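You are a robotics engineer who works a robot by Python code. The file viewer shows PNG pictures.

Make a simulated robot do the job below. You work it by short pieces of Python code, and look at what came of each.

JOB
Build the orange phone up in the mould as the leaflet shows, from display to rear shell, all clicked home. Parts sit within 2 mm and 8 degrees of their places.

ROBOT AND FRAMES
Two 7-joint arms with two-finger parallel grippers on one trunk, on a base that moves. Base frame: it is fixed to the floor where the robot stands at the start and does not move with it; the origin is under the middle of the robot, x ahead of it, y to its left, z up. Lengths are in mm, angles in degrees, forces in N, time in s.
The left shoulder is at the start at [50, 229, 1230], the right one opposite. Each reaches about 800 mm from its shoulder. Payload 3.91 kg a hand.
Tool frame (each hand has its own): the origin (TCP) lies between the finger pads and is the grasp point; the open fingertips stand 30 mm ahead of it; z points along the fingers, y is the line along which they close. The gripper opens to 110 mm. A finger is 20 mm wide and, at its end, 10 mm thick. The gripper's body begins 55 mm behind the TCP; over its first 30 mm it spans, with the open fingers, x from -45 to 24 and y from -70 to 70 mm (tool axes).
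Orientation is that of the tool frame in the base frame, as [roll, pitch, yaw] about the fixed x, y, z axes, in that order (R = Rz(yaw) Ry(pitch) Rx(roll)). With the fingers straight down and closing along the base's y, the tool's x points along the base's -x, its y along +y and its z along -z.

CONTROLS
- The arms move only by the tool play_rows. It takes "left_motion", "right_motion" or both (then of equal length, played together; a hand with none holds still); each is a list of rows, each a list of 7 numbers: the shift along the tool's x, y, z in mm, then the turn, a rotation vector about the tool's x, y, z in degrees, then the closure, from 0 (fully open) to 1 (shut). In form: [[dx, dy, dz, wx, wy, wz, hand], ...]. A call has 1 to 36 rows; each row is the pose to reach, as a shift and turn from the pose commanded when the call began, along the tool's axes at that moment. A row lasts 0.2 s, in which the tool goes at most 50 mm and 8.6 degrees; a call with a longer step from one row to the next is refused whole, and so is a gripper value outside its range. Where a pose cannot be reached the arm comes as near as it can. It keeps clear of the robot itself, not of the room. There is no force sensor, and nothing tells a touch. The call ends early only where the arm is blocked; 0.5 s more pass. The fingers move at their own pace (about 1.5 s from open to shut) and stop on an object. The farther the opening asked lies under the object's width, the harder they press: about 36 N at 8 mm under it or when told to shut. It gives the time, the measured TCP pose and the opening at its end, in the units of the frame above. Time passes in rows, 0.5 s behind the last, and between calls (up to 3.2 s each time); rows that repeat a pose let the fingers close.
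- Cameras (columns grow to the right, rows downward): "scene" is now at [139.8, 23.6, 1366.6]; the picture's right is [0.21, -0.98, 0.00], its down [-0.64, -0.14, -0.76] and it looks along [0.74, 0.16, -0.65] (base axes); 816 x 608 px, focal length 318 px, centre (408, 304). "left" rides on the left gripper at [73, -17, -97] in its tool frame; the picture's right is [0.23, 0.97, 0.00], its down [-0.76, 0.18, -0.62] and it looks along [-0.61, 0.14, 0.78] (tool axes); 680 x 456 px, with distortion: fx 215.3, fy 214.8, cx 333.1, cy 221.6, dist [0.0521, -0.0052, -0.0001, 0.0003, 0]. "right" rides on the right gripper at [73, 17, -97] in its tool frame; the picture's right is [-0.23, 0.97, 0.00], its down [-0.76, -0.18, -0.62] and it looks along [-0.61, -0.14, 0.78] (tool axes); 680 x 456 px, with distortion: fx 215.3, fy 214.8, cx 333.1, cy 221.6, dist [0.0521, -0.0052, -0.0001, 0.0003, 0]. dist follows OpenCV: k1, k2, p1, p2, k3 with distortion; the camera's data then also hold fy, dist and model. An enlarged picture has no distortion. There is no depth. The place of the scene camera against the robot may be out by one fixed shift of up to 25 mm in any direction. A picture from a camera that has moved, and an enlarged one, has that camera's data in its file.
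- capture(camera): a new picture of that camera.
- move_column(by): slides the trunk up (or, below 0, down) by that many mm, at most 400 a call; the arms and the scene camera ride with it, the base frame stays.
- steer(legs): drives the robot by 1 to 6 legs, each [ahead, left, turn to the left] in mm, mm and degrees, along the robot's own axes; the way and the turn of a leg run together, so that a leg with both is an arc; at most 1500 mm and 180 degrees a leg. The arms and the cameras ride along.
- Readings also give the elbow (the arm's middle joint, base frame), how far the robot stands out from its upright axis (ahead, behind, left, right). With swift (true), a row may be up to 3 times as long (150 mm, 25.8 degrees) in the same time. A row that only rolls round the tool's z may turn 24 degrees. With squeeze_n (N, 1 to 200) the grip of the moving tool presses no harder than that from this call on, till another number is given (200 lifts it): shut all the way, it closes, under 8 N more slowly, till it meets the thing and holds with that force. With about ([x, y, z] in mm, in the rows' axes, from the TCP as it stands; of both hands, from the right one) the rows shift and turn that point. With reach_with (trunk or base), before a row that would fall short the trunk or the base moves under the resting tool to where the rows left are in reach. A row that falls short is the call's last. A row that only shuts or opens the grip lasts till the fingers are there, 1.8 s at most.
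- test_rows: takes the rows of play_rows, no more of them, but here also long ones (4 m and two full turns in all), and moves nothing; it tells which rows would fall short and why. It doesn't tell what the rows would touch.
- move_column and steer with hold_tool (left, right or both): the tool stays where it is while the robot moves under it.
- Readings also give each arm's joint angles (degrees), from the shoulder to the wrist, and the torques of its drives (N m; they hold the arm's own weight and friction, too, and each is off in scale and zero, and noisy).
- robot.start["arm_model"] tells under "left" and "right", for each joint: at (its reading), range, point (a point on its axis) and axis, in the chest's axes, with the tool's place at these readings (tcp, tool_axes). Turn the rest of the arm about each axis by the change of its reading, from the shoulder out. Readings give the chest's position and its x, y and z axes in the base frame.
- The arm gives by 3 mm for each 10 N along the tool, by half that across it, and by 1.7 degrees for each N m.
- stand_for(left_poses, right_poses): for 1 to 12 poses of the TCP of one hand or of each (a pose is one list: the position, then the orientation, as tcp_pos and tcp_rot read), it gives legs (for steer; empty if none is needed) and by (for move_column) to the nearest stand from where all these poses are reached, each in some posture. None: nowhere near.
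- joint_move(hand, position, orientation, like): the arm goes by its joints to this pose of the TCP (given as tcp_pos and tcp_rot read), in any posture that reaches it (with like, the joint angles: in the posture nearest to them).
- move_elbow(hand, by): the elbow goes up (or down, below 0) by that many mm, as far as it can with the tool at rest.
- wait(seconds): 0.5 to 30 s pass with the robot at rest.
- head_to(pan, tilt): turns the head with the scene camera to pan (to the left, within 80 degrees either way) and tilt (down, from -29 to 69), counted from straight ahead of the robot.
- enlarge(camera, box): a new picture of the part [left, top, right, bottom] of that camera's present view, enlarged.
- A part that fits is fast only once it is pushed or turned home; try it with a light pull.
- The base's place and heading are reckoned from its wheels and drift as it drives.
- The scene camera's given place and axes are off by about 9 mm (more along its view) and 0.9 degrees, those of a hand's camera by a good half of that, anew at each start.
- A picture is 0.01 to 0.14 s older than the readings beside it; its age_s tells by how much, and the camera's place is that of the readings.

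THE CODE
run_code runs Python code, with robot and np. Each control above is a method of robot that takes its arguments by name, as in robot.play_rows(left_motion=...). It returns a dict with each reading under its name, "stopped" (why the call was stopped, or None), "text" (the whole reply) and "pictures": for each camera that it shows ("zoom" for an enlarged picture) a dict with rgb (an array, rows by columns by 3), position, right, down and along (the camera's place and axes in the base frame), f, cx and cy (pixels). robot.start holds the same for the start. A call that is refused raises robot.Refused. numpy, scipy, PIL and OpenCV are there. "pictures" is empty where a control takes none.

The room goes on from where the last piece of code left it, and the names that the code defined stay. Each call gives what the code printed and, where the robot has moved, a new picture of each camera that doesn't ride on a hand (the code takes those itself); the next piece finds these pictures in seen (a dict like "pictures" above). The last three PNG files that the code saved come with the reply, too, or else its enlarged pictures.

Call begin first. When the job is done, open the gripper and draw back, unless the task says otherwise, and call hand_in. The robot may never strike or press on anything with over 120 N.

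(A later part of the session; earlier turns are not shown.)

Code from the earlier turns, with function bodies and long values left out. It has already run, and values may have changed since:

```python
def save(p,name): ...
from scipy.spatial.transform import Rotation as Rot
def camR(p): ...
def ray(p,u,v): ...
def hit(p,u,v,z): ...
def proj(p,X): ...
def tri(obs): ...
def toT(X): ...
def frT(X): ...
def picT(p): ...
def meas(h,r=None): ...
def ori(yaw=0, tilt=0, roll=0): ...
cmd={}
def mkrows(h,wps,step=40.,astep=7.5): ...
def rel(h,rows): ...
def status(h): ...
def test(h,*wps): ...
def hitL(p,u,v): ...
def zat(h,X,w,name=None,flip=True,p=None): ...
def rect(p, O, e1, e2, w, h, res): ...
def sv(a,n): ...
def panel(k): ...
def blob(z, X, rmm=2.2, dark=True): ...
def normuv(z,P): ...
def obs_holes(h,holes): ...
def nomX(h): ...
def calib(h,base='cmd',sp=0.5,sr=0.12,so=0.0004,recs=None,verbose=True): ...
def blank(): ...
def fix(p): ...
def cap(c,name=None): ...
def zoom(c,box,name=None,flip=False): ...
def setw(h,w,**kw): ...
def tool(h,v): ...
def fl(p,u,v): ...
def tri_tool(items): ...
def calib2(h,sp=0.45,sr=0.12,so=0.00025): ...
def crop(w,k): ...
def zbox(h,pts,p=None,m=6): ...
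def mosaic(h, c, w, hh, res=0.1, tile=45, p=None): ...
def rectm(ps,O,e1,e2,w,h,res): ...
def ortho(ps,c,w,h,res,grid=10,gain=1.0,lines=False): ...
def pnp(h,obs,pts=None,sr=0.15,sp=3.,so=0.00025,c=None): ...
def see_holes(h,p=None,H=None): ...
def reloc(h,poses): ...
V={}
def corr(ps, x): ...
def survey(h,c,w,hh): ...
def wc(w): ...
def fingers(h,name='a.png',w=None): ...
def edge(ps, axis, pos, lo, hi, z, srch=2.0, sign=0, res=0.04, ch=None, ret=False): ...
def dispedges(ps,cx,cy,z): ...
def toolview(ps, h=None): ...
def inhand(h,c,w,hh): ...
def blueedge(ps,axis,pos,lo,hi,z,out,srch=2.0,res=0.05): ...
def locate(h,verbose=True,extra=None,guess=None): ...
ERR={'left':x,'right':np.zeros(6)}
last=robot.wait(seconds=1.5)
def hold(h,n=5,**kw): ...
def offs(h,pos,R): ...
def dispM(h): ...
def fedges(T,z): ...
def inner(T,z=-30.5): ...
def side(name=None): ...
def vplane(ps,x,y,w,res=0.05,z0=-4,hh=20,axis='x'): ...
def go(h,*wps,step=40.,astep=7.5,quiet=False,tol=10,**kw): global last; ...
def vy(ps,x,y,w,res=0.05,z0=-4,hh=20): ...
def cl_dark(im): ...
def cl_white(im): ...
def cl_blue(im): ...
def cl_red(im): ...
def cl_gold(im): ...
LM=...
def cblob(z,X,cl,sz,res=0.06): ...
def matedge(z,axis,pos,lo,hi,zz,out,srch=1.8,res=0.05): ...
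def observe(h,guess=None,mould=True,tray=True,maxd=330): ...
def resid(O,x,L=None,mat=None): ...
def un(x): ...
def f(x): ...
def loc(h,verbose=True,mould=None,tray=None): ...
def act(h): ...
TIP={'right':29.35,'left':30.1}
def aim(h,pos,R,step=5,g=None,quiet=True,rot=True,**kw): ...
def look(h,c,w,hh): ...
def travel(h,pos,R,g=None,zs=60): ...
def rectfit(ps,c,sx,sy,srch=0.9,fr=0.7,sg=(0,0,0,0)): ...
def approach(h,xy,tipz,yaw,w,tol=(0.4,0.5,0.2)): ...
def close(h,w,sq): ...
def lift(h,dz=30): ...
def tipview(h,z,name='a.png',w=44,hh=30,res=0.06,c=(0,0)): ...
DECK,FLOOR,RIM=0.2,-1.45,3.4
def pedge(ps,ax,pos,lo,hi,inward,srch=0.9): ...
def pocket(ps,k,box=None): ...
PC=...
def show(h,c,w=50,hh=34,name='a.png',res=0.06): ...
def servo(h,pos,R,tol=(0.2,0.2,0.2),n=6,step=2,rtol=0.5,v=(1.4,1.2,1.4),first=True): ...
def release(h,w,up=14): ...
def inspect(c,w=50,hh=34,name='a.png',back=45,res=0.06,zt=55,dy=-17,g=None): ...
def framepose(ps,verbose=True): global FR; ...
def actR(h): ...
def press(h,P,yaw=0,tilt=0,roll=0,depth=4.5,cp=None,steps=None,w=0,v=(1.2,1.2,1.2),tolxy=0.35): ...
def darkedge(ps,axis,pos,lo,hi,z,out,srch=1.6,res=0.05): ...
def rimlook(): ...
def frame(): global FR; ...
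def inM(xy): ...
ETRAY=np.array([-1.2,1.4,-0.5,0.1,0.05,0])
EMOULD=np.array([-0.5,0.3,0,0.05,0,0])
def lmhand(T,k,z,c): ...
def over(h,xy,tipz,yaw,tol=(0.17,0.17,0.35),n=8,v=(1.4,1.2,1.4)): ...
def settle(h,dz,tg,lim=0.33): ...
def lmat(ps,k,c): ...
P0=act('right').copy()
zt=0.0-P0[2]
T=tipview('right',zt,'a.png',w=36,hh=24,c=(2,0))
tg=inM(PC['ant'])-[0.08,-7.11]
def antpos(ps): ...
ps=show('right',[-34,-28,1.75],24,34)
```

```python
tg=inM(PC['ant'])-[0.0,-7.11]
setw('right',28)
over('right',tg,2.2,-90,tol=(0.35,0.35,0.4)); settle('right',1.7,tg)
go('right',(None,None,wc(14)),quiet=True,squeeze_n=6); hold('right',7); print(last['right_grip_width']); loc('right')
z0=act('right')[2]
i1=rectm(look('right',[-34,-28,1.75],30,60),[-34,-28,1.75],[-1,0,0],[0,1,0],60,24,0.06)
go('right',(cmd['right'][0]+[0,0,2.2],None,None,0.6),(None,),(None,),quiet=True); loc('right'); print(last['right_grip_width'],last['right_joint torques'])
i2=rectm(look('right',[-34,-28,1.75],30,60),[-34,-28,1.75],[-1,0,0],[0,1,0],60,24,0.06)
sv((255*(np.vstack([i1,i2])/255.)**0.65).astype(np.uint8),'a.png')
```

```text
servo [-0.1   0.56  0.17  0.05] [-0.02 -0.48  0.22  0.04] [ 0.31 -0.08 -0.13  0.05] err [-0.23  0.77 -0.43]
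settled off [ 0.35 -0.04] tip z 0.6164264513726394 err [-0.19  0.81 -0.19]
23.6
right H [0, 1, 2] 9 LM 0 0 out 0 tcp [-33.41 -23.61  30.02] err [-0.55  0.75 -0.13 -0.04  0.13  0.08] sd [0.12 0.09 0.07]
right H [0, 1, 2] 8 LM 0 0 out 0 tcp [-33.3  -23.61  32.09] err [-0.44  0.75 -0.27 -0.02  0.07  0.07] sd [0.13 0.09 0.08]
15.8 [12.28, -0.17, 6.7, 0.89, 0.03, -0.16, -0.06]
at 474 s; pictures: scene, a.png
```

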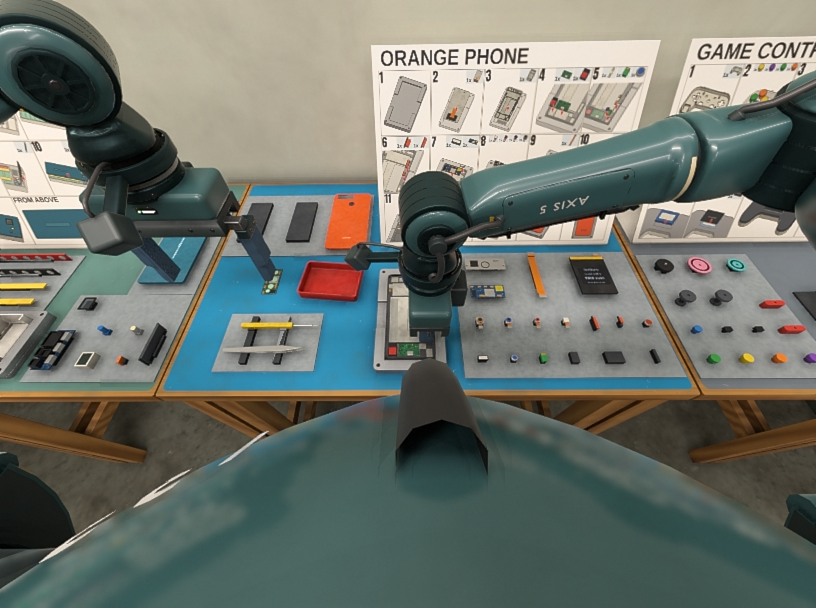

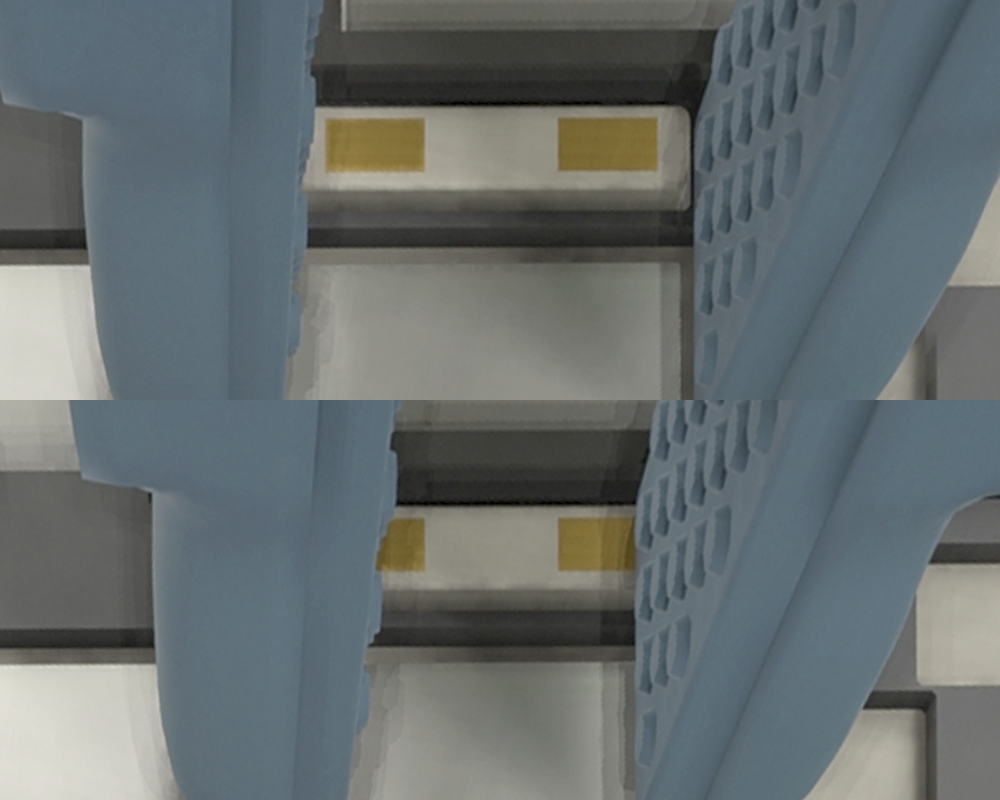

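```python
def pick(k,xy,top,g,yaw,w,sq=10,off=(0,0),tol=(0.5,0.5,0.3),wopen=6,view=(30,30),pop=True):
    ERR['right']=ETRAY.copy()
    approach('right',np.array(xy)+off,top-g,yaw,w+wopen,tol=tol); P0=act('right').copy()
    if pop: LM.pop(k,None)
    go('right',(None,None,wc(max(w-10,0))),quiet=True,squeeze_n=sq); hold('right',6); w0=last['right_grip_width']
    zt=top-P0[2]; ex=Rot.from_euler('z',-yaw,degrees=True).apply(np.r_[np.array(xy)-P0[:2],0])
    lift('right',15); print('width',w0,last['right_grip_width'],'top in hand',round(zt,2),'g',round(zt+29.35,2),'expected',ex[:2])
    T=tipview('right',zt,'a.png',w=view[0],hh=view[1],c=(round(ex[0]),0)); return T,zt,ex
def blobs(T,c,cl,sz):
    for t in T[1:]:
        b=cblob(t,np.array(c,float),cl,sz)
        if b: return b
go('right',(cmd['right'][0]+[0,0,12],None,None,4),quiet=True)
T,zt,ex=pick('vib',(-74.59,-149.18),-0.29,1.4,-90,8.5,off=(0,1.5),view=(24,20))
print(blobs(T,[ex[0],0,zt],cl_blue,(6.2,6.2)))
```

```text
servo [-0.27  0.12  0.26  0.08] err [-1.08  1.49 -0.49]
width 7.7 7.7 top in hand -28.21 g 1.14 expected [1.62 0.27]
None
at 485 s; pictures: scene, a.png
```

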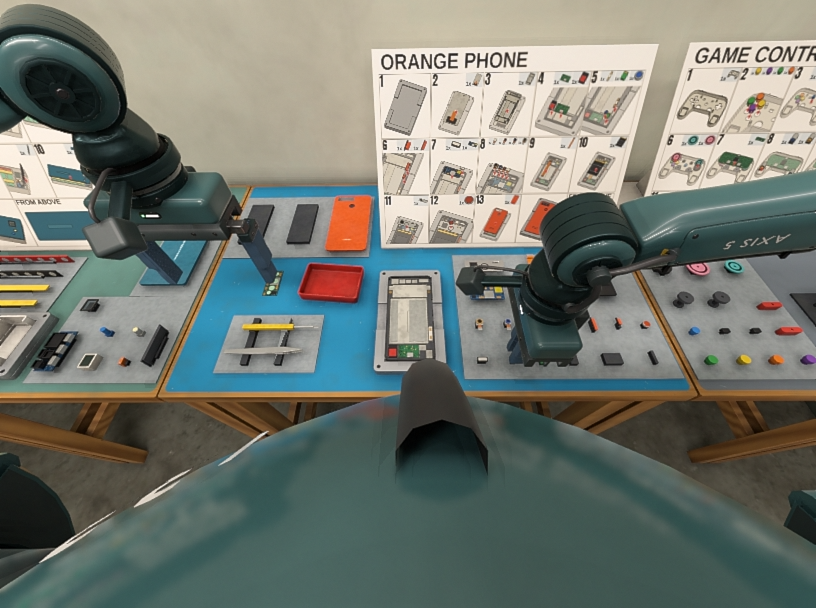

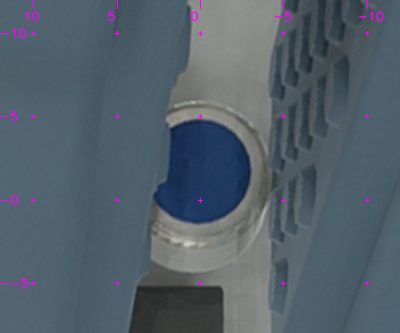

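```python
def tomould():
    ERR['right']=EMOULD.copy(); p=cmd['right'][0]; yw=np.degrees(Rot.from_matrix(cmd['right'][1]@ori(0).T).as_rotvec()[2])
    if abs(yw)>20: travel('right',[min(p[0],20),min(-110,(p[1]-15)/2),62],ori(yw/2),zs=62)
    frame()
tomould()
tg=inM(PC['vib'])-[0.08,-1.72]; print(tg)
over('right',tg,2.8,-90); loc('right')
ok=settle('right',1.2,tg); ok=settle('right',1.3,tg)
ps=show('right',[-56,-18,act('right')[2]-28.2],30,30)
```

```text
frame [ 0.24 -0.32  0.25] nx 1 ny 5 res 0.02
[-55.86 -16.84]
servo [ 0.82 -0.23 -0.22  0.1 ] [-0.41 -0.23  0.52  0.08] [ 0.17  0.12 -0.52  0.09] [-0.05  0.04  0.18  0.07] err [-0.31  0.83 -0.26]
right H [0, 2] 8 LM 0 0 out 0 tcp [-55.9  -16.79  32.35] err [-0.31  0.83 -0.25 -0.07 -0.08  0.15] sd [0.19 0.09 0.23]
settled off [-0.06  0.06] tip z 1.9528451232033888 err [-0.33  0.85 -0.09]
settled off [-0.06  0.07] tip z 0.9828448029560803 err [-0.33  0.86  0.24]
at 504 s; pictures: scene, a.png
```

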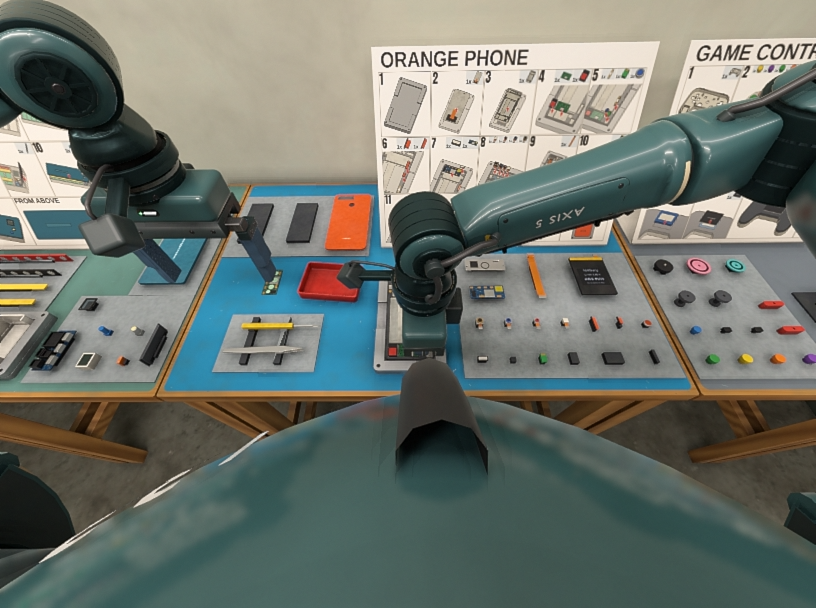

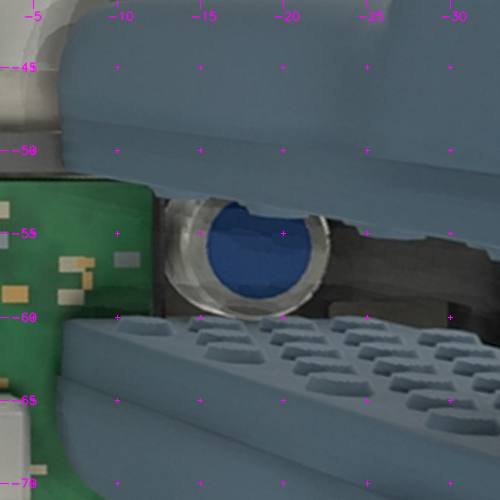

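```python
settle('right',0.6,tg); release('right',12.5)
setw('right',0); frame(); ps=show('right',[-56,-18,1.35],20,20,None); print('before',blobs(ps,[*inM(PC['vib']),1.35],cl_blue,(6.2,6.2)),inM(PC['vib']))
press('right',[-56,-17,1.35],0,0,steps=[0.8,3,5.5])
frame(); ps=show('right',[-56,-18,1.35],24,24); print('after',blobs(ps,[*inM(PC['vib']),1.35],cl_blue,(6.2,6.2)),inM(PC['vib']))
```

```text
settled off [-0.06  0.1 ] tip z 0.7727728267644736 err [-0.33  0.88  0.63]
opened 12.3
frame [-0.37 -0.55 -0.  ] nx 2 ny 5 res 0.02
before (array([-56.43, -18.6 ,   1.35]), (6.3, 6.24)) [-56.47 -18.55]
servo [ 0.08 -0.17 -0.15  0.02] err [-0.11  0.73 -0.99]
  over 0.8 contact [-55.76 -17.24   1.44] tq [10.95, -0.6, 6.1]
  over 3 contact [-55.81 -17.21   1.41] tq [9.43, -0.75, 4.41]
  over 5.5 contact [-55.8  -17.19   1.3 ] tq [8.7, -0.79, 3.07]
frame [-0.41 -0.57 -0.01] nx 2 ny 4 res 0.01
after (array([-56.5 , -18.63,   1.35]), (6.3, 6.24)) [-56.51 -18.56]
at 525 s; pictures: scene, a.png
```

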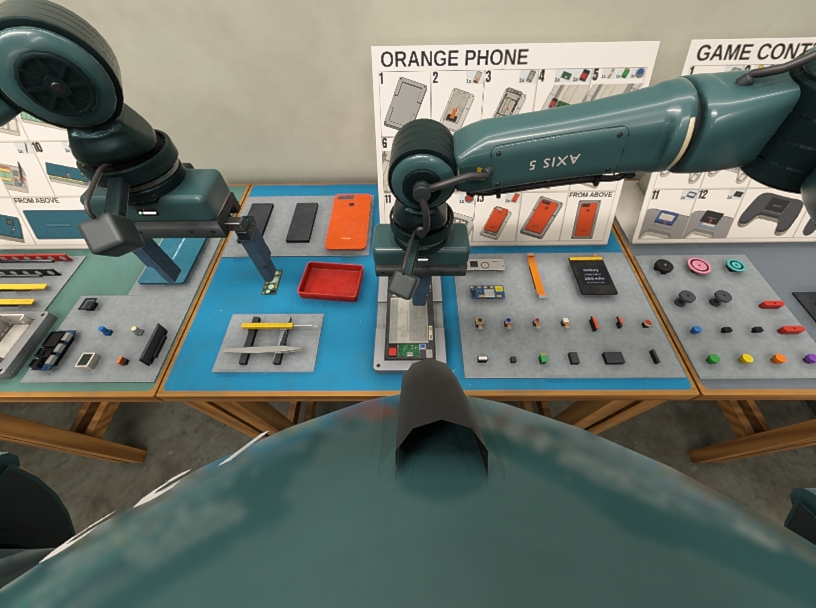

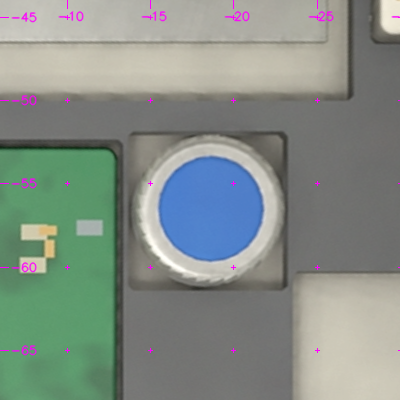

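```python
for k,c,sx,sy in (('jack',[-74.6,-190.95,1.08],12.6,7.6),('ear',[-74.57,-104.44,-0.12],6.6,14.5)): pass
ERR['right']=ETRAY.copy(); travel('right',[-5,-170,55],ori(0),wc(60)); hold('right'); loc('right')
V['n2']=look('right',[-74,-150,0],120,24)
rectfit(V['n2'],[-74.6,-190.95,1.08],12.6,7.6,srch=0.6); rectfit(V['n2'],[-74.57,-104.44,-0.12],6.6,14.5,srch=0.6)
sv(np.hstack([ortho(V['n2'],[-74.6,-191,1.08],20,20,0.05,grid=5),ortho(V['n2'],[-74.6,-104.4,-0.12],24,20,0.05,grid=5)]),'b.png')
T,zt,ex=pick('jack',(-74.6,-190.95),1.08,1.3,0,7.6,view=(24,24))
print(blobs(T,[ex[0]+4.75,0,zt],cl_gold,(2.5,5.8)))
```

```text
right H [2] 1 LM 7 7 out 0 tcp [  -6.15 -169.2    53.82] err [-1.15  0.8  -1.18  0.23 -0.09 -0.03] sd [0.06 0.05 0.06]
{'N': -81.0, 'F': -68.61, 'R': -194.77, 'L': -186.98, 'cx': -74.8, 'cy': -190.88, 'sx': 12.4, 'sy': 7.79} yaw [-0.89  0.05  0.13  0.08]
{'N': -78.06, 'F': -71.18, 'R': -111.72, 'L': -97.15, 'cx': -74.62, 'cy': -104.43, 'sx': 6.88, 'sy': 14.57} yaw [ 0.2  -0.29 -0.12 -0.01]
servo [ 0.17  0.88  0.23 -0.04] [-0.18 -0.09 -0.13 -0.04] err [-1.03  1.62 -0.55]
width 7.5 7.5 top in hand -27.92 g 1.43 expected [0.18 0.09]
None
at 539 s; pictures: scene, b.png, a.png
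```

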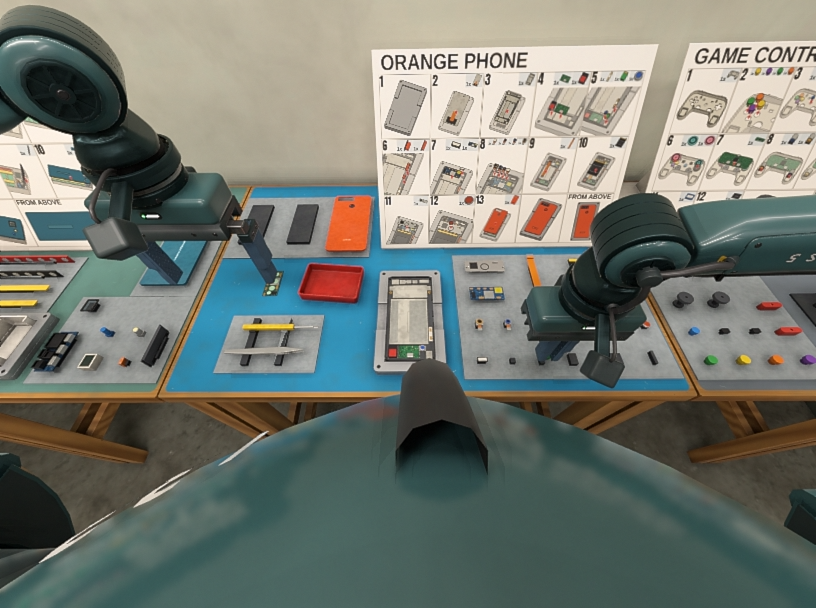

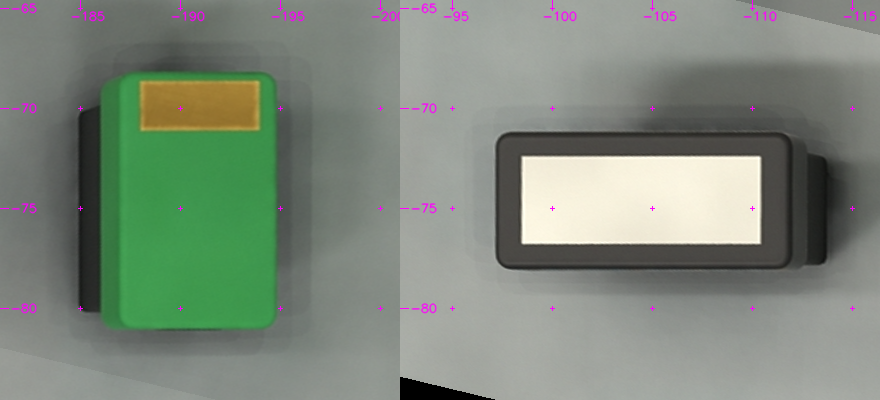

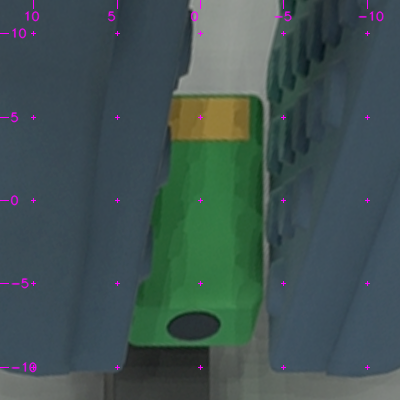

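```python
tomould(); tg=inM(PC['jack'])-[0.13,0.08]; print(tg)
over('right',tg,4.4,0)
if settle('right',1.1,tg):
    release('right',11.6); setw('right',0); frame()
    ps=show('right',[-66,-25,2.8],28,24); print('before',blobs(ps,[*inM(PC['jack'])+[4.75,0],2.8],cl_gold,(2.5,5.8)),inM(PC['jack'])+[4.75,0])
else: blank()
```

```text
frame [-0.43 -0.57 -0.02] nx 1 ny 5 res 2.01
[-67.12 -28.08]
servo [ 0.14 -0.52 -0.12 -0.01] [ 0.66  0.09 -0.48 -0.02] [-0.29  0.    0.56 -0.02] [ 0.1   0.04 -0.45 -0.02] [-0.32 -0.38  0.2  -0.02] [ 0.08  0.    0.63 -0.01] [ 0.02 -0.   -0.4  -0.01] [ 0.05  0.03 -0.34 -0.  ] err [-0.19  0.67 -1.05]
settled off [0.12 0.03] tip z 3.5995025941647896 err [-0.12  0.68 -0.41]
opened 11.3
frame [-0.4  -0.49 -0.1 ] nx 2 ny 6 res 0.02
before (array([-62.07, -27.96,   2.8 ]), (2.46, 6.0)) [-62.25 -27.84]
at 565 s; pictures: scene, a.png
```

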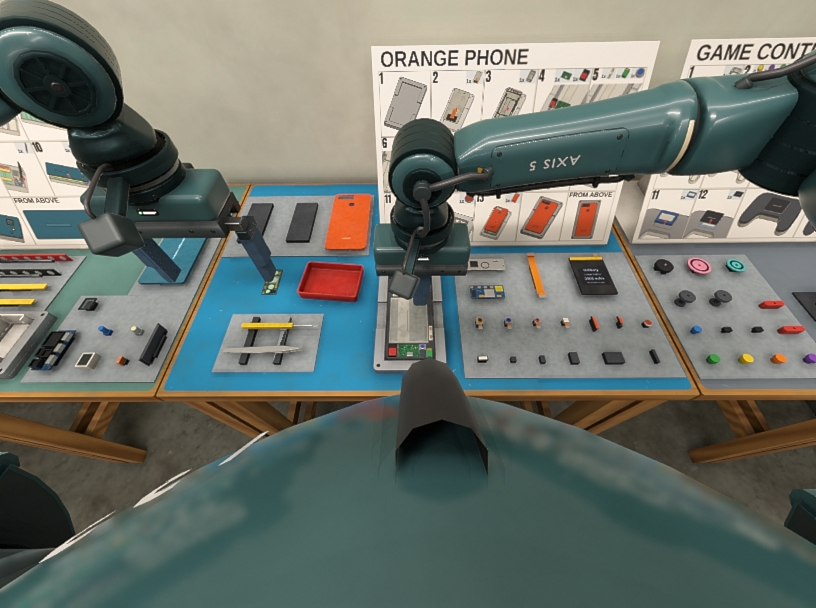

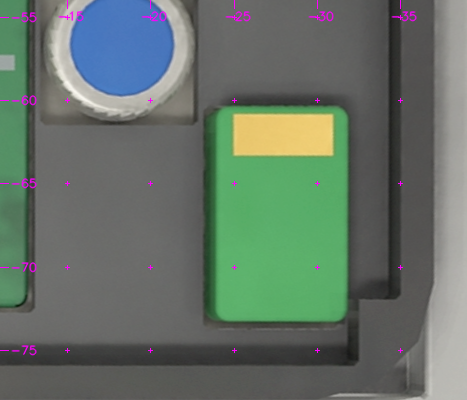

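```python
press('right',[-61.3,-24.0,2.8],0,0,steps=[0.8,3,5.5])
frame(); ps=show('right',[-66,-25,2.8],28,24,None); print('after',blobs(ps,[*inM(PC['jack'])+[4.75,0],2.8],cl_gold,(2.5,5.8)),inM(PC['jack'])+[4.75,0])
travel('right',[60,-50,55],ori(0),wc(70)); hold('right'); loc('right')
V['k0']=look('right',[8,-34,0],24,60); i0=ortho(V['k0'],[8,-34,RIM],20,56,0.06,grid=5,gain=1.4)
ERR['right']=ETRAY.copy(); travel('right',[52,-320,55],ori(0)); hold('right'); loc('right')
V['k1']=look('right',[-16,-304,0],64,36); i1=ortho(V['k1'],[-16,-303,-0.7],56,56,0.06,grid=5,gain=1.4)
sv(np.hstack([i0,i1]),'a.png'); print(V['k0'][0]['position'],V['k1'][0]['position'])
```

```text
servo [ 0.28 -0.53 -0.31 -0.01] [-0.12  0.06  0.34 -0.  ] err [-0.29  0.72 -0.81]
  over 0.8 contact [-61.26 -24.01   2.81] tq [10.89, 0.01, 6.36]
  over 3 contact [-61.39 -23.93   2.8 ] tq [9.28, -0.65, 4.47]
  over 5.5 contact [-61.37 -23.89   2.64] tq [8.27, -1.05, 3.41]
frame [-0.4  -0.47 -0.09] nx 2 ny 6 res 0.03
after (array([-62.21, -27.95,   2.8 ]), (2.52, 6.0)) [-62.24 -27.83]
right H [2, 3] 7 LM 0 0 out 0 tcp [ 58.96 -49.93  54.33] err [-1.04  0.07 -0.67 -0.01  0.04 -0.09] sd [0.27 0.15 0.21]
right H [] 0 LM 2 3 out 0 tcp [  49.89 -317.42   53.89] err [-2.11  2.58 -1.11 -0.04  0.03 -0.09] sd [0.18 0.27 0.23]
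[-16.42 -33.17 146.87] [ -25.52 -300.61  146.39]
at 585 s; pictures: scene, a.png
```

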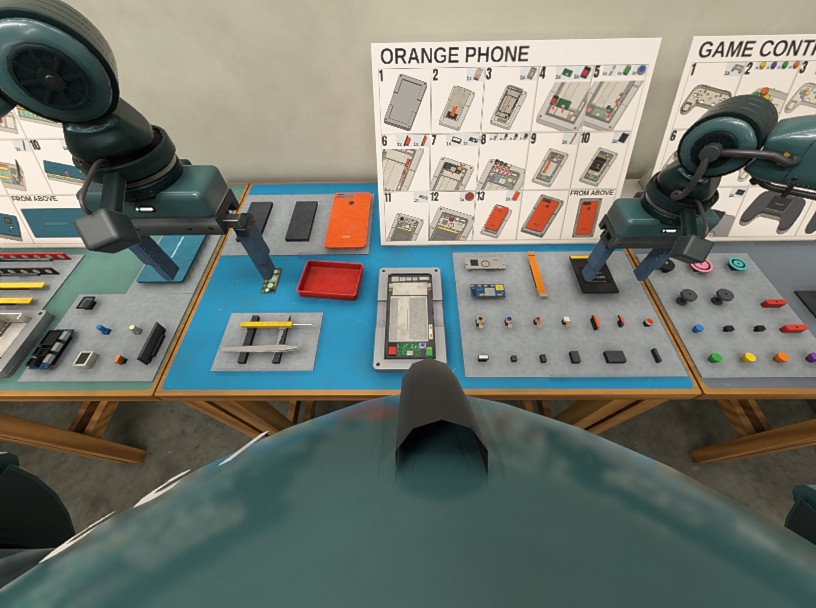

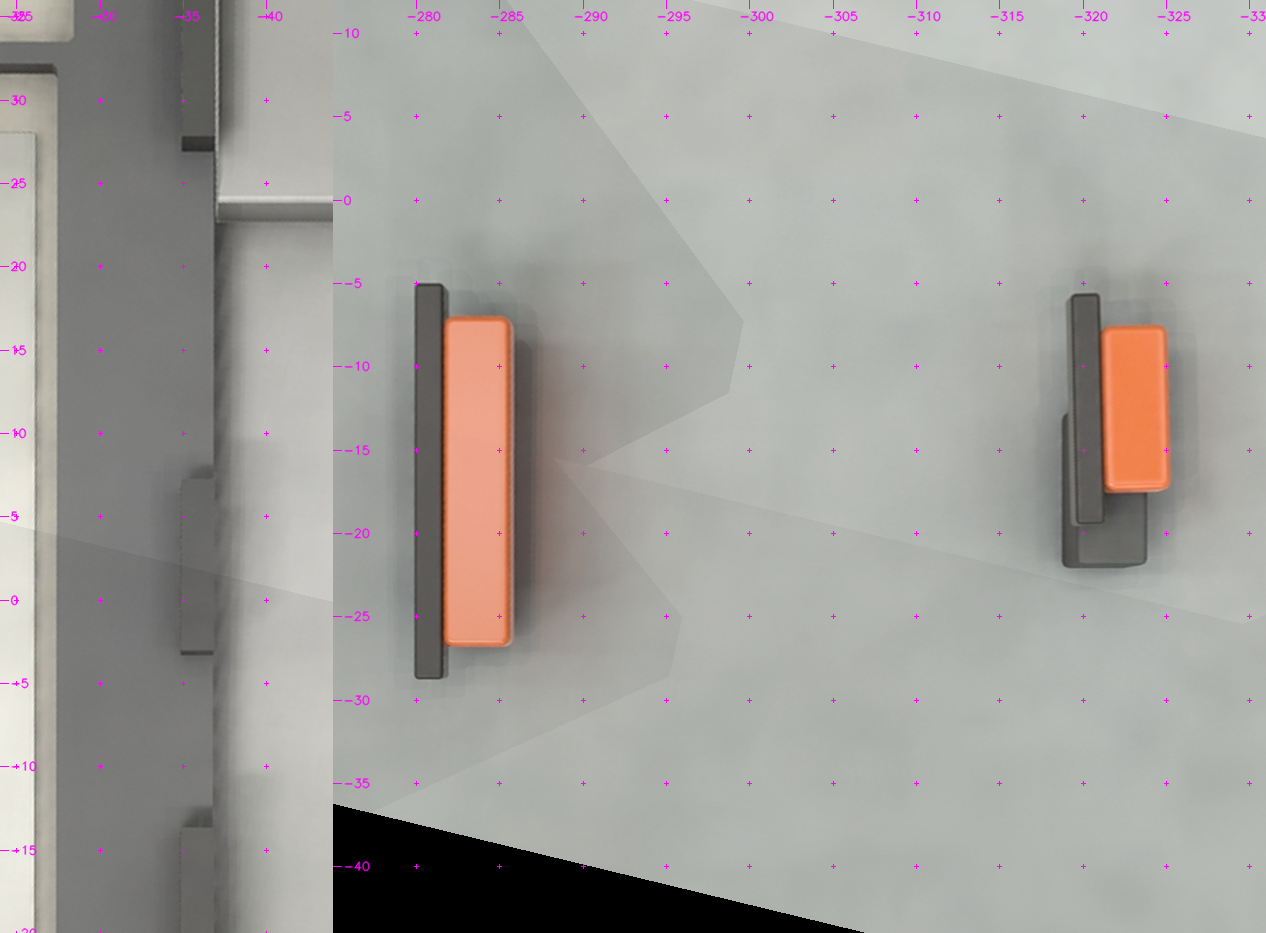

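```python
PC['pow']=(-7.87,-35.17); PC['vol']=(18.0,-35.17)
def pick(k,xy,top,g,yaw,w,sq=10,off=(0,0),tol=(0.5,0.5,0.3),wopen=6,view=(30,30),ask=None,dyaw=0):
    ERR['right']=ETRAY.copy()
    approach('right',np.array(xy)+off,top-g,yaw+dyaw,w+wopen,tol=tol); P0=act('right').copy(); loc('right')
    LM.pop(k,None)
    go('right',(None,None,wc(max(w-10,0) if ask is None else ask)),quiet=True,squeeze_n=sq); hold('right',6); w0=last['right_grip_width']
    zt=top-P0[2]; ex=Rot.from_euler('z',-yaw,degrees=True).apply(np.r_[np.array(xy)-P0[:2],0])
    lift('right',15); print('width',w0,last['right_grip_width'],'top in hand',round(zt,2),'g',round(zt+29.35,2),'expected',ex[:2])
    T=tipview('right',zt,'a.png',w=view[0],hh=view[1],c=(round(ex[0]),0)); return T,zt,ex
T,zt,ex=pick('pow',(-12.5,-322.25),-0.65,1.9,0,5.7,tol=(0.6,0.25,0.3),view=(20,26),ask=2.5,dyaw=0.5)
```

```text
servo [-0.29  0.13  0.09 -0.14] err [-2.    2.32 -0.76]
right H [] 0 LM 3 5 out 0 tcp [ -12.81 -322.14   26.88] err [-2.02  2.3  -0.77 -0.1  -0.01 -0.3 ] sd [0.1  0.13 0.11]
width 5.1 5.1 top in hand -27.54 g 1.81 expected [ 0.29 -0.13]
at 596 s; pictures: scene, a.png
```

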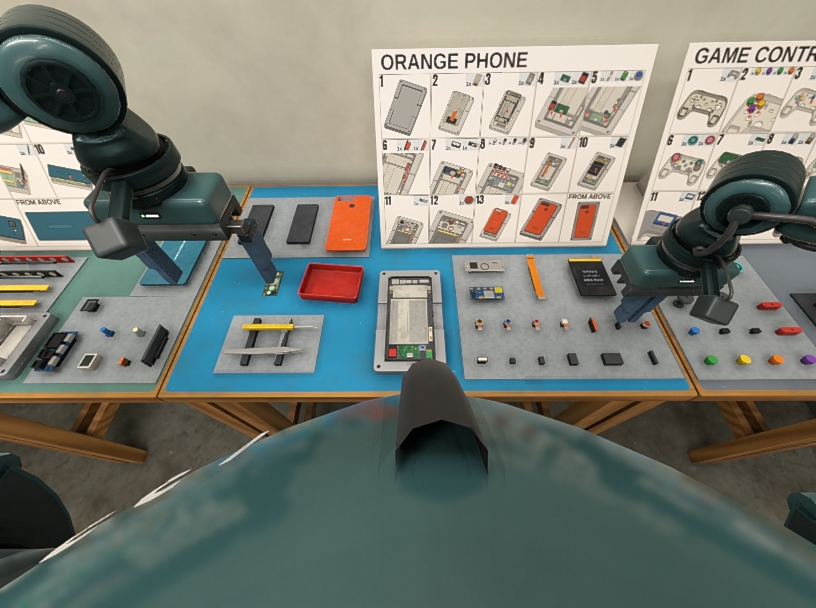

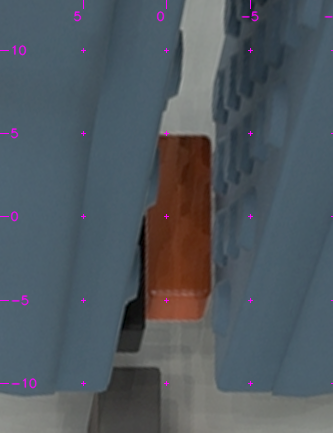

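```python
def descend(h,tg,tipend,over=1.0,st=1.3,lim=0.45):
    # go down in steps until the command is 'over' below the expected end; report lag
    e0=ERR[h][2]
    while cmd[h][0][2]+e0-TIP[h]>tipend-over+0.05:
        dz=min(st,cmd[h][0][2]+e0-TIP[h]-(tipend-over))
        go(h,(cmd[h][0]-[0,0,dz],None,None,0.5),(None,),quiet=True); loc(h,verbose=False); d=act(h)[:2]-tg
        print('  off',d,'tip',round(act(h)[2]-TIP[h],2),'lag',round(ERR[h][2]-e0,2))
        if ERR[h][2]-e0>1.4 : break
    return act(h)[2]-TIP[h]
tomould(); tg=inM(PC['pow'])-[0.2,0.08]; print(tg)
over('right',tg,5.6,0,tol=(0.13,0.17,0.7)); loc('right')
descend('right',tg,1.4)
ps=show('right',[-8,-35,act('right')[2]-27.8],26,30)
```

```text
frame [-0.36 -0.48 -0.08] nx 1 ny 6 res 0.04
[ -8.47 -35.72]
servo [ 0.88 -0.63  0.48 -0.16] [-0.01  0.43  0.2  -0.16] [-0.47  0.13 -0.14 -0.15] [ 0.55 -0.27 -0.1  -0.16] [-0.03 -0.18 -0.07 -0.14] [ 0.52  0.24  0.29 -0.15] [ 0.07 -0.14 -0.07 -0.15] err [-0.46  0.74 -0.4 ]
right H [1, 3] 11 LM 0 0 out 0 tcp [ -8.4  -35.86  34.88] err [-0.46  0.75 -0.4  -0.04  0.13 -0.25] sd [0.06 0.12 0.14]
  off [ 0.07 -0.13] tip 3.97 lag -0.26
  off [ 0.09 -0.16] tip 2.92 lag -0.01
  off [ 0.07 -0.12] tip 1.49 lag -0.14
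  off [-0.03  0.01] tip 1.45 lag 1.05
at 617 s; pictures: scene, a.png
```

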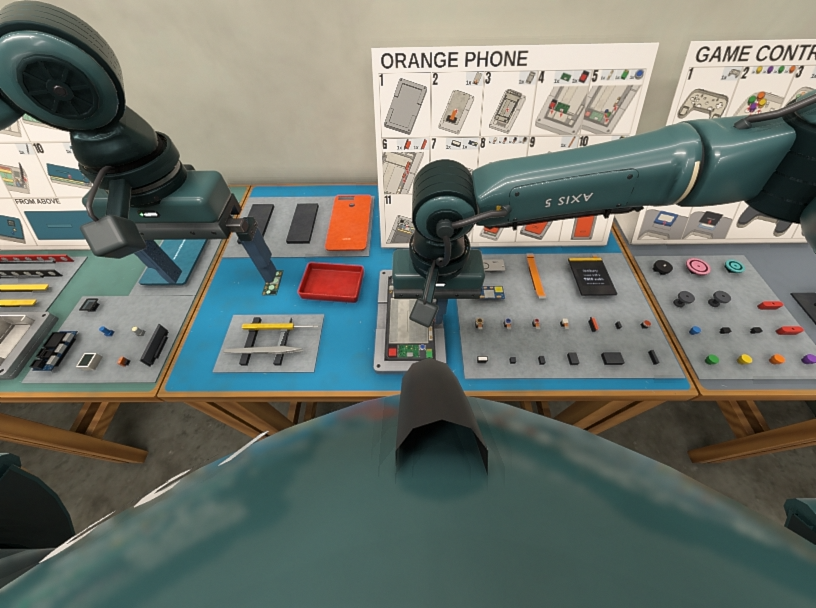

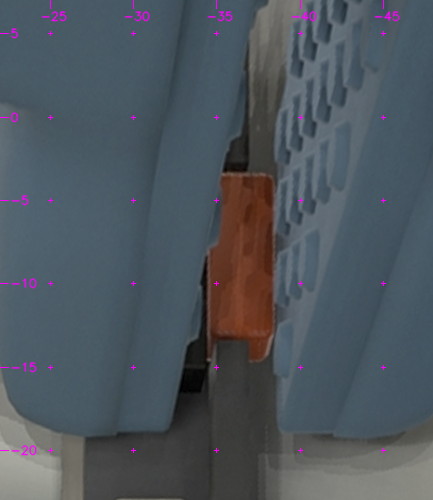

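```python
def push(h,dz):
    go(h,(cmd[h][0]-[0,0,dz],None,None,0.6),(None,),quiet=True); loc(h,verbose=False); print('  tip',round(act(h)[2]-TIP[h],2),'xy',act(h)[:2],'errz',round(ERR[h][2],2),'w',last[h+'_grip_width'],'tq',last[h+'_joint torques'][:3])
push('right',1.2); push('right',1.2)
def strip(c,w,hh): return ortho(look('right',c,w,hh),c,w,hh,0.06,grid=5,gain=1.5)
push('right',-3.4); i1=strip([-22,-32,2],22,44)
push('right',-1.6); i2=strip([-22,-32,2],22,44)
push('right',1.9)
sv(np.hstack([i1,i2]),'a.png')
```

```text
tip 1.26 xy [ -8.5  -35.66] errz 1.66 w 5.1 tq [11.02, -0.59, 5.53]
  tip 1.03 xy [ -8.44 -35.81] errz 2.63 w 5.1 tq [10.71, 0.04, 4.64]
  tip 1.26 xy [ -8.45 -35.74] errz -0.55 w 5.1 tq [11.98, -0.43, 6.68]
  tip 2.58 xy [ -8.51 -35.75] errz -0.82 w 5.1 tq [12.59, -0.14, 7.32]
  tip 1.21 xy [ -8.47 -35.84] errz -0.29 w 5.1 tq [11.84, -0.53, 6.54]
at 622 s; pictures: scene, a.png
```

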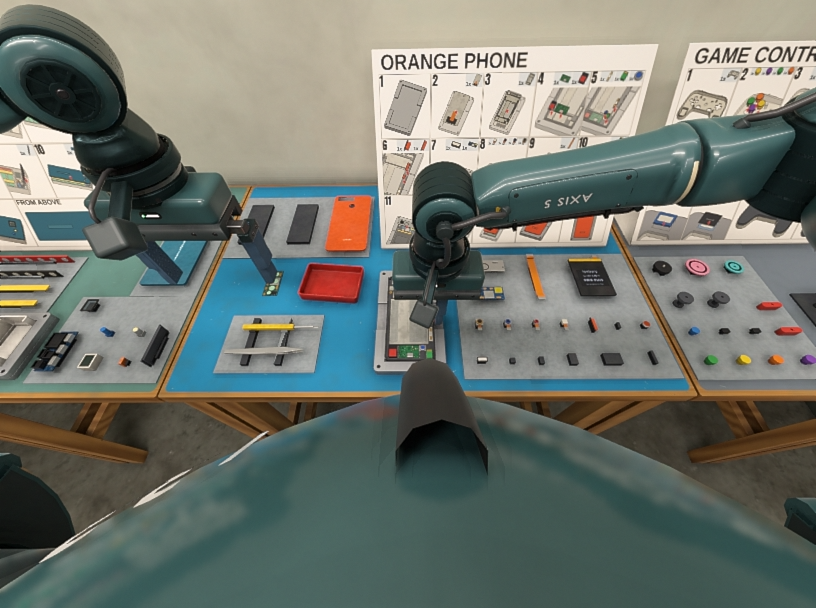

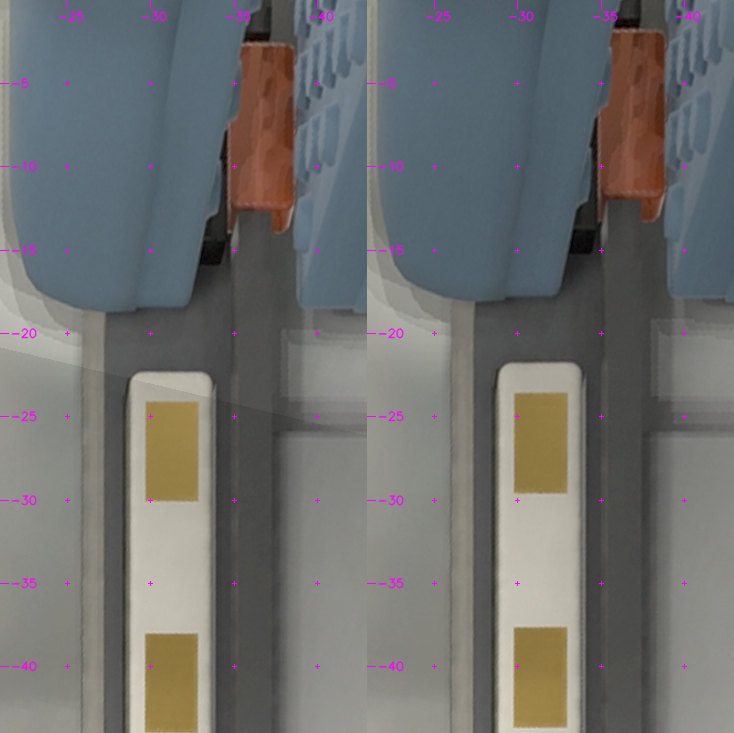

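```python
release('right',10)
T,zt,ex=pick('vol',(-16.85,-282.82),-0.9,1.5,0,5.7,tol=(0.6,0.3,0.3),view=(20,34),ask=2.5)
```

```text
opened 10.2
servo [-0.59 -0.06 -0.34 -0.12] [-0.3   0.45  0.11 -0.12] [ 0.39  0.01 -0.25 -0.12] err [-1.47  2.13 -0.9 ]
right H [] 0 LM 4 7 out 0 tcp [ -16.46 -282.82   26.7 ] err [-1.47  2.11 -0.9   0.12  0.04 -0.26] sd [0.07 0.13 0.05]
width 5.1 5.1 top in hand -27.6 g 1.75 expected [-0.39 -0.01]
at 638 s; pictures: scene, a.png
```

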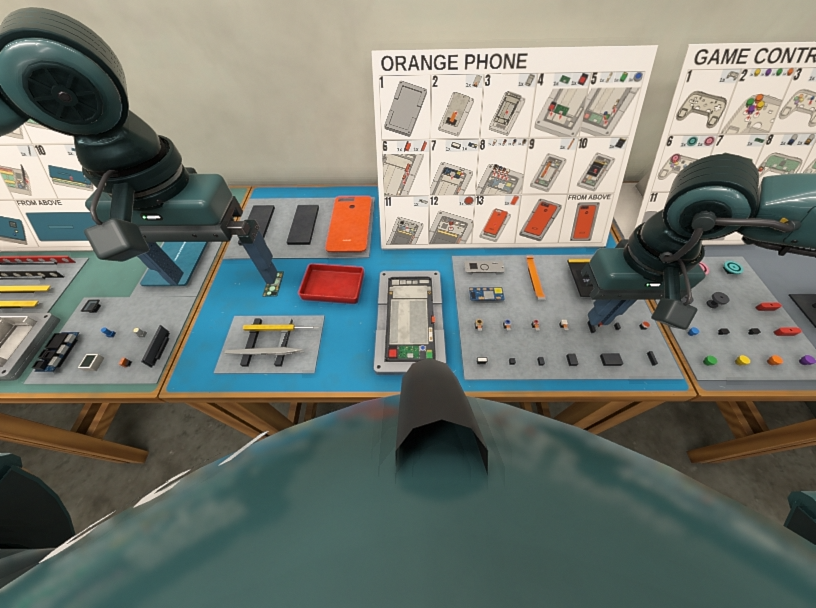

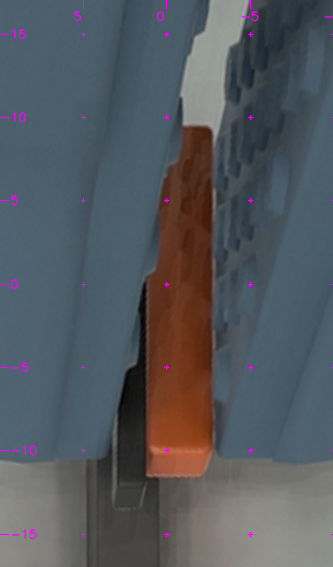

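```python
tomould(); ps=show('right',[-8,-35,2.9],16,20,'b.png'); print('pow nominal',inM(PC['pow']))
tg=inM(PC['vol'])-[-0.33,0.08]; print(tg)
over('right',tg,5.4,0,tol=(0.15,0.17,0.7)); loc('right')
tz=descend('right',tg,1.2)
ps=show('right',[18,-35,act('right')[2]-27.6],22,36)
```

```text
frame [-0.29 -0.69 -0.02] nx 1 ny 5 res 0.01
pow nominal [ -8.18 -35.86]
[ 18.02 -35.95]
servo [ 0.49 -0.06  0.57 -0.13] [ 0.07  0.02  0.23 -0.12] err [-0.59  0.77 -0.34]
right H [3] 8 LM 0 0 out 0 tcp [ 18.08 -35.94  34.99] err [-0.59  0.77 -0.33  0.09  0.02 -0.21] sd [0.58 0.14 0.24]
  off [ 0.09 -0.08] tip 4.47 lag 0.13
  off [ 0.13 -0.05] tip 2.87 lag -0.17
  off [ 0.14 -0.08] tip 1.33 lag -0.41
  off [0.1  0.04] tip 1.11 lag 0.67
  off [0.12 0.04] tip 1.08 lag 0.88
at 652 s; pictures: scene, b.png, a.png
```

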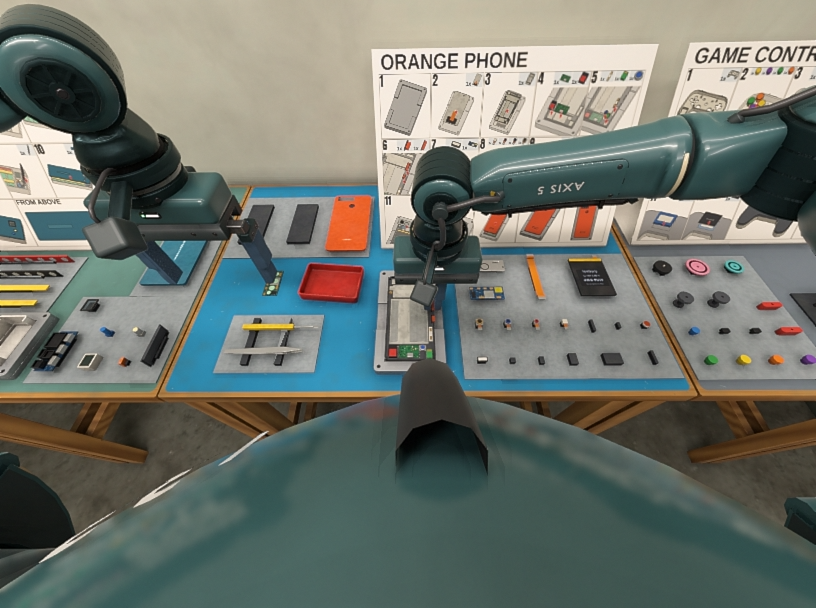

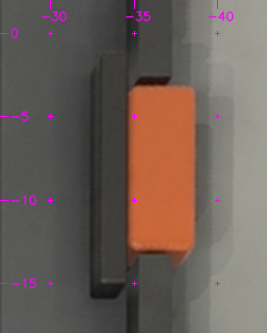

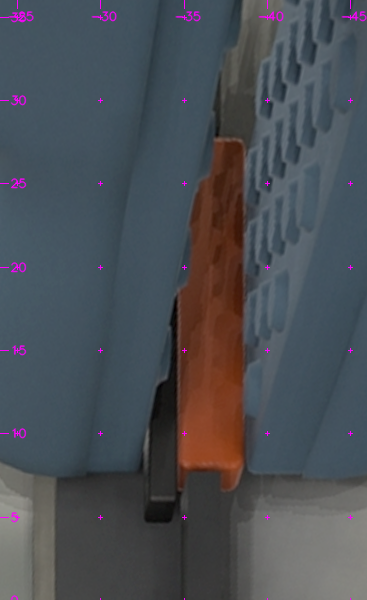

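```python
push('right',1.3); push('right',1.2)
push('right',-3.4); i1=strip([3,-33,2.9],18,40)
push('right',-1.6); i2=strip([3,-33,2.9],18,40)
push('right',1.9)
sv(np.hstack([i1,i2]),'a.png')
```

```text
tip 1.0 xy [ 18.25 -35.88] errz 1.76 w 5.1 tq [11.49, -0.6, 5.42]
  tip 0.93 xy [ 18.28 -35.88] errz 2.9 w 5.1 tq [9.43, -0.94, 4.45]
  tip 1.28 xy [ 18.15 -35.82] errz -0.16 w 5.1 tq [12.79, 0.01, 6.91]
  tip 2.02 xy [ 17.86 -35.88] errz -1.02 w 5.1 tq [13.43, 0.24, 7.46]
  tip 1.23 xy [ 18.11 -35.89] errz 0.09 w 5.1 tq [12.22, -0.94, 6.39]
at 657 s; pictures: scene, a.png
```

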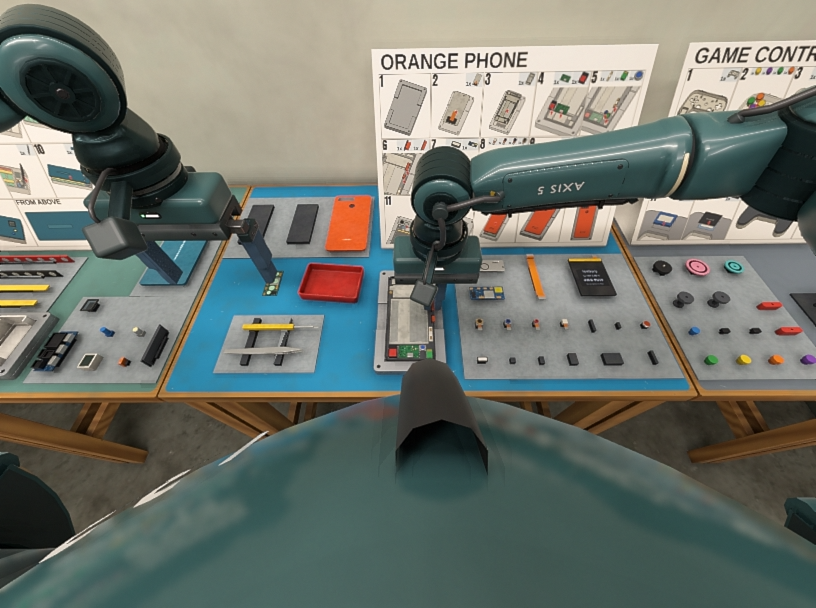

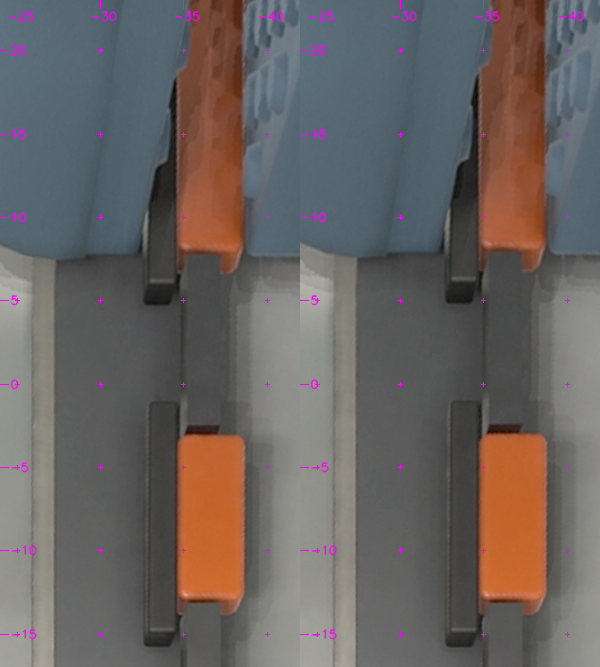

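```python
push('right',-2.9); i2=strip([3,-33,2.9],18,40)
push('right',3.0)
sv(np.hstack([i1,i2]),'a.png'); release('right',10)
```

```text
tip 3.2 xy [ 17.82 -35.82] errz -0.83 w 5.1 tq [13.24, 0.05, 7.24]
  tip 1.17 xy [ 18.07 -35.88] errz 0.14 w 5.1 tq [12.16, -0.68, 6.44]
opened 10.3
at 662 s; pictures: scene, a.png
```

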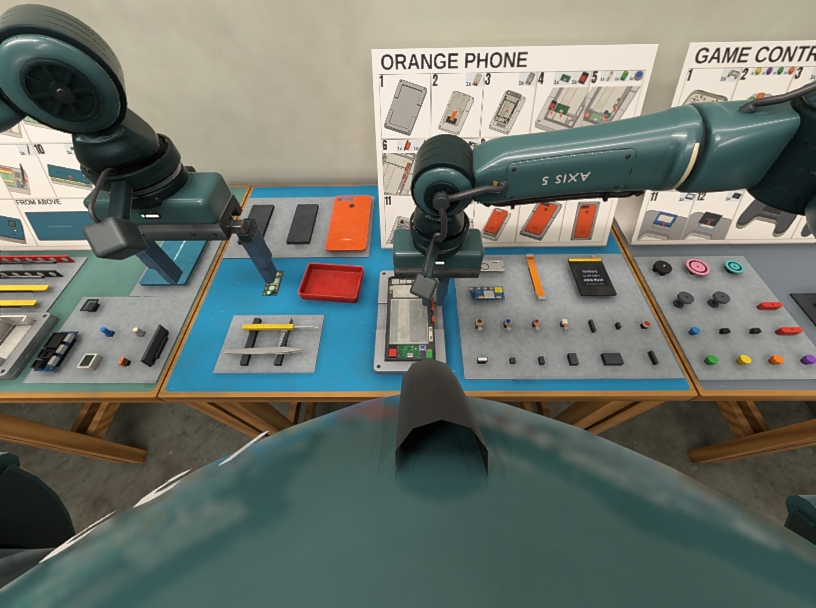

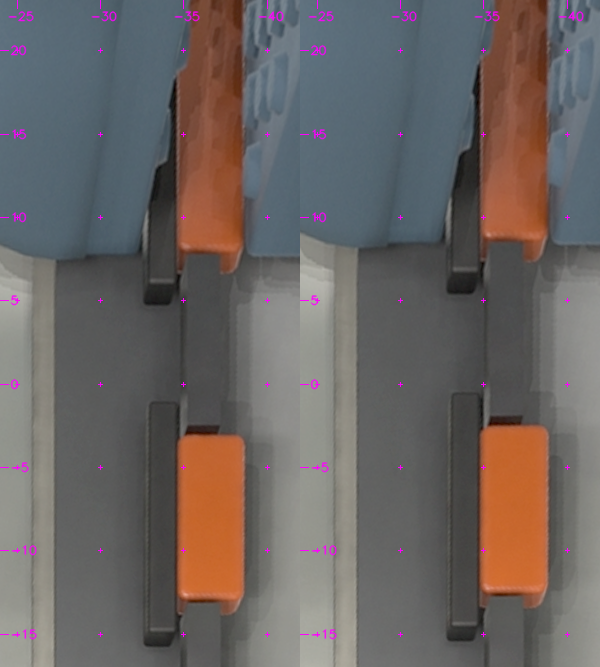

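```python
T,zt,ex=pick('ear',(-74.6,-104.43),-0.12,1.2,0,14.6,view=(26,18))
print(blobs(T,[ex[0],0,zt],lambda im: im.min(2)>110,(4.4,12)))
```

```text
servo [-0.12 -0.19 -0.74 -0.06] [ 0.1   0.37 -0.12 -0.06] err [-0.23  1.54 -0.97]
right H [0, 1] 3 LM 2 5 out 0 tcp [ -74.5  -104.06   27.91] err [-0.23  1.54 -0.97  0.17 -0.02 -0.16] sd [0.07 0.07 0.11]
width 14.2 14.2 top in hand -28.03 g 1.32 expected [-0.1  -0.37]
None
at 673 s; pictures: scene, a.png
```

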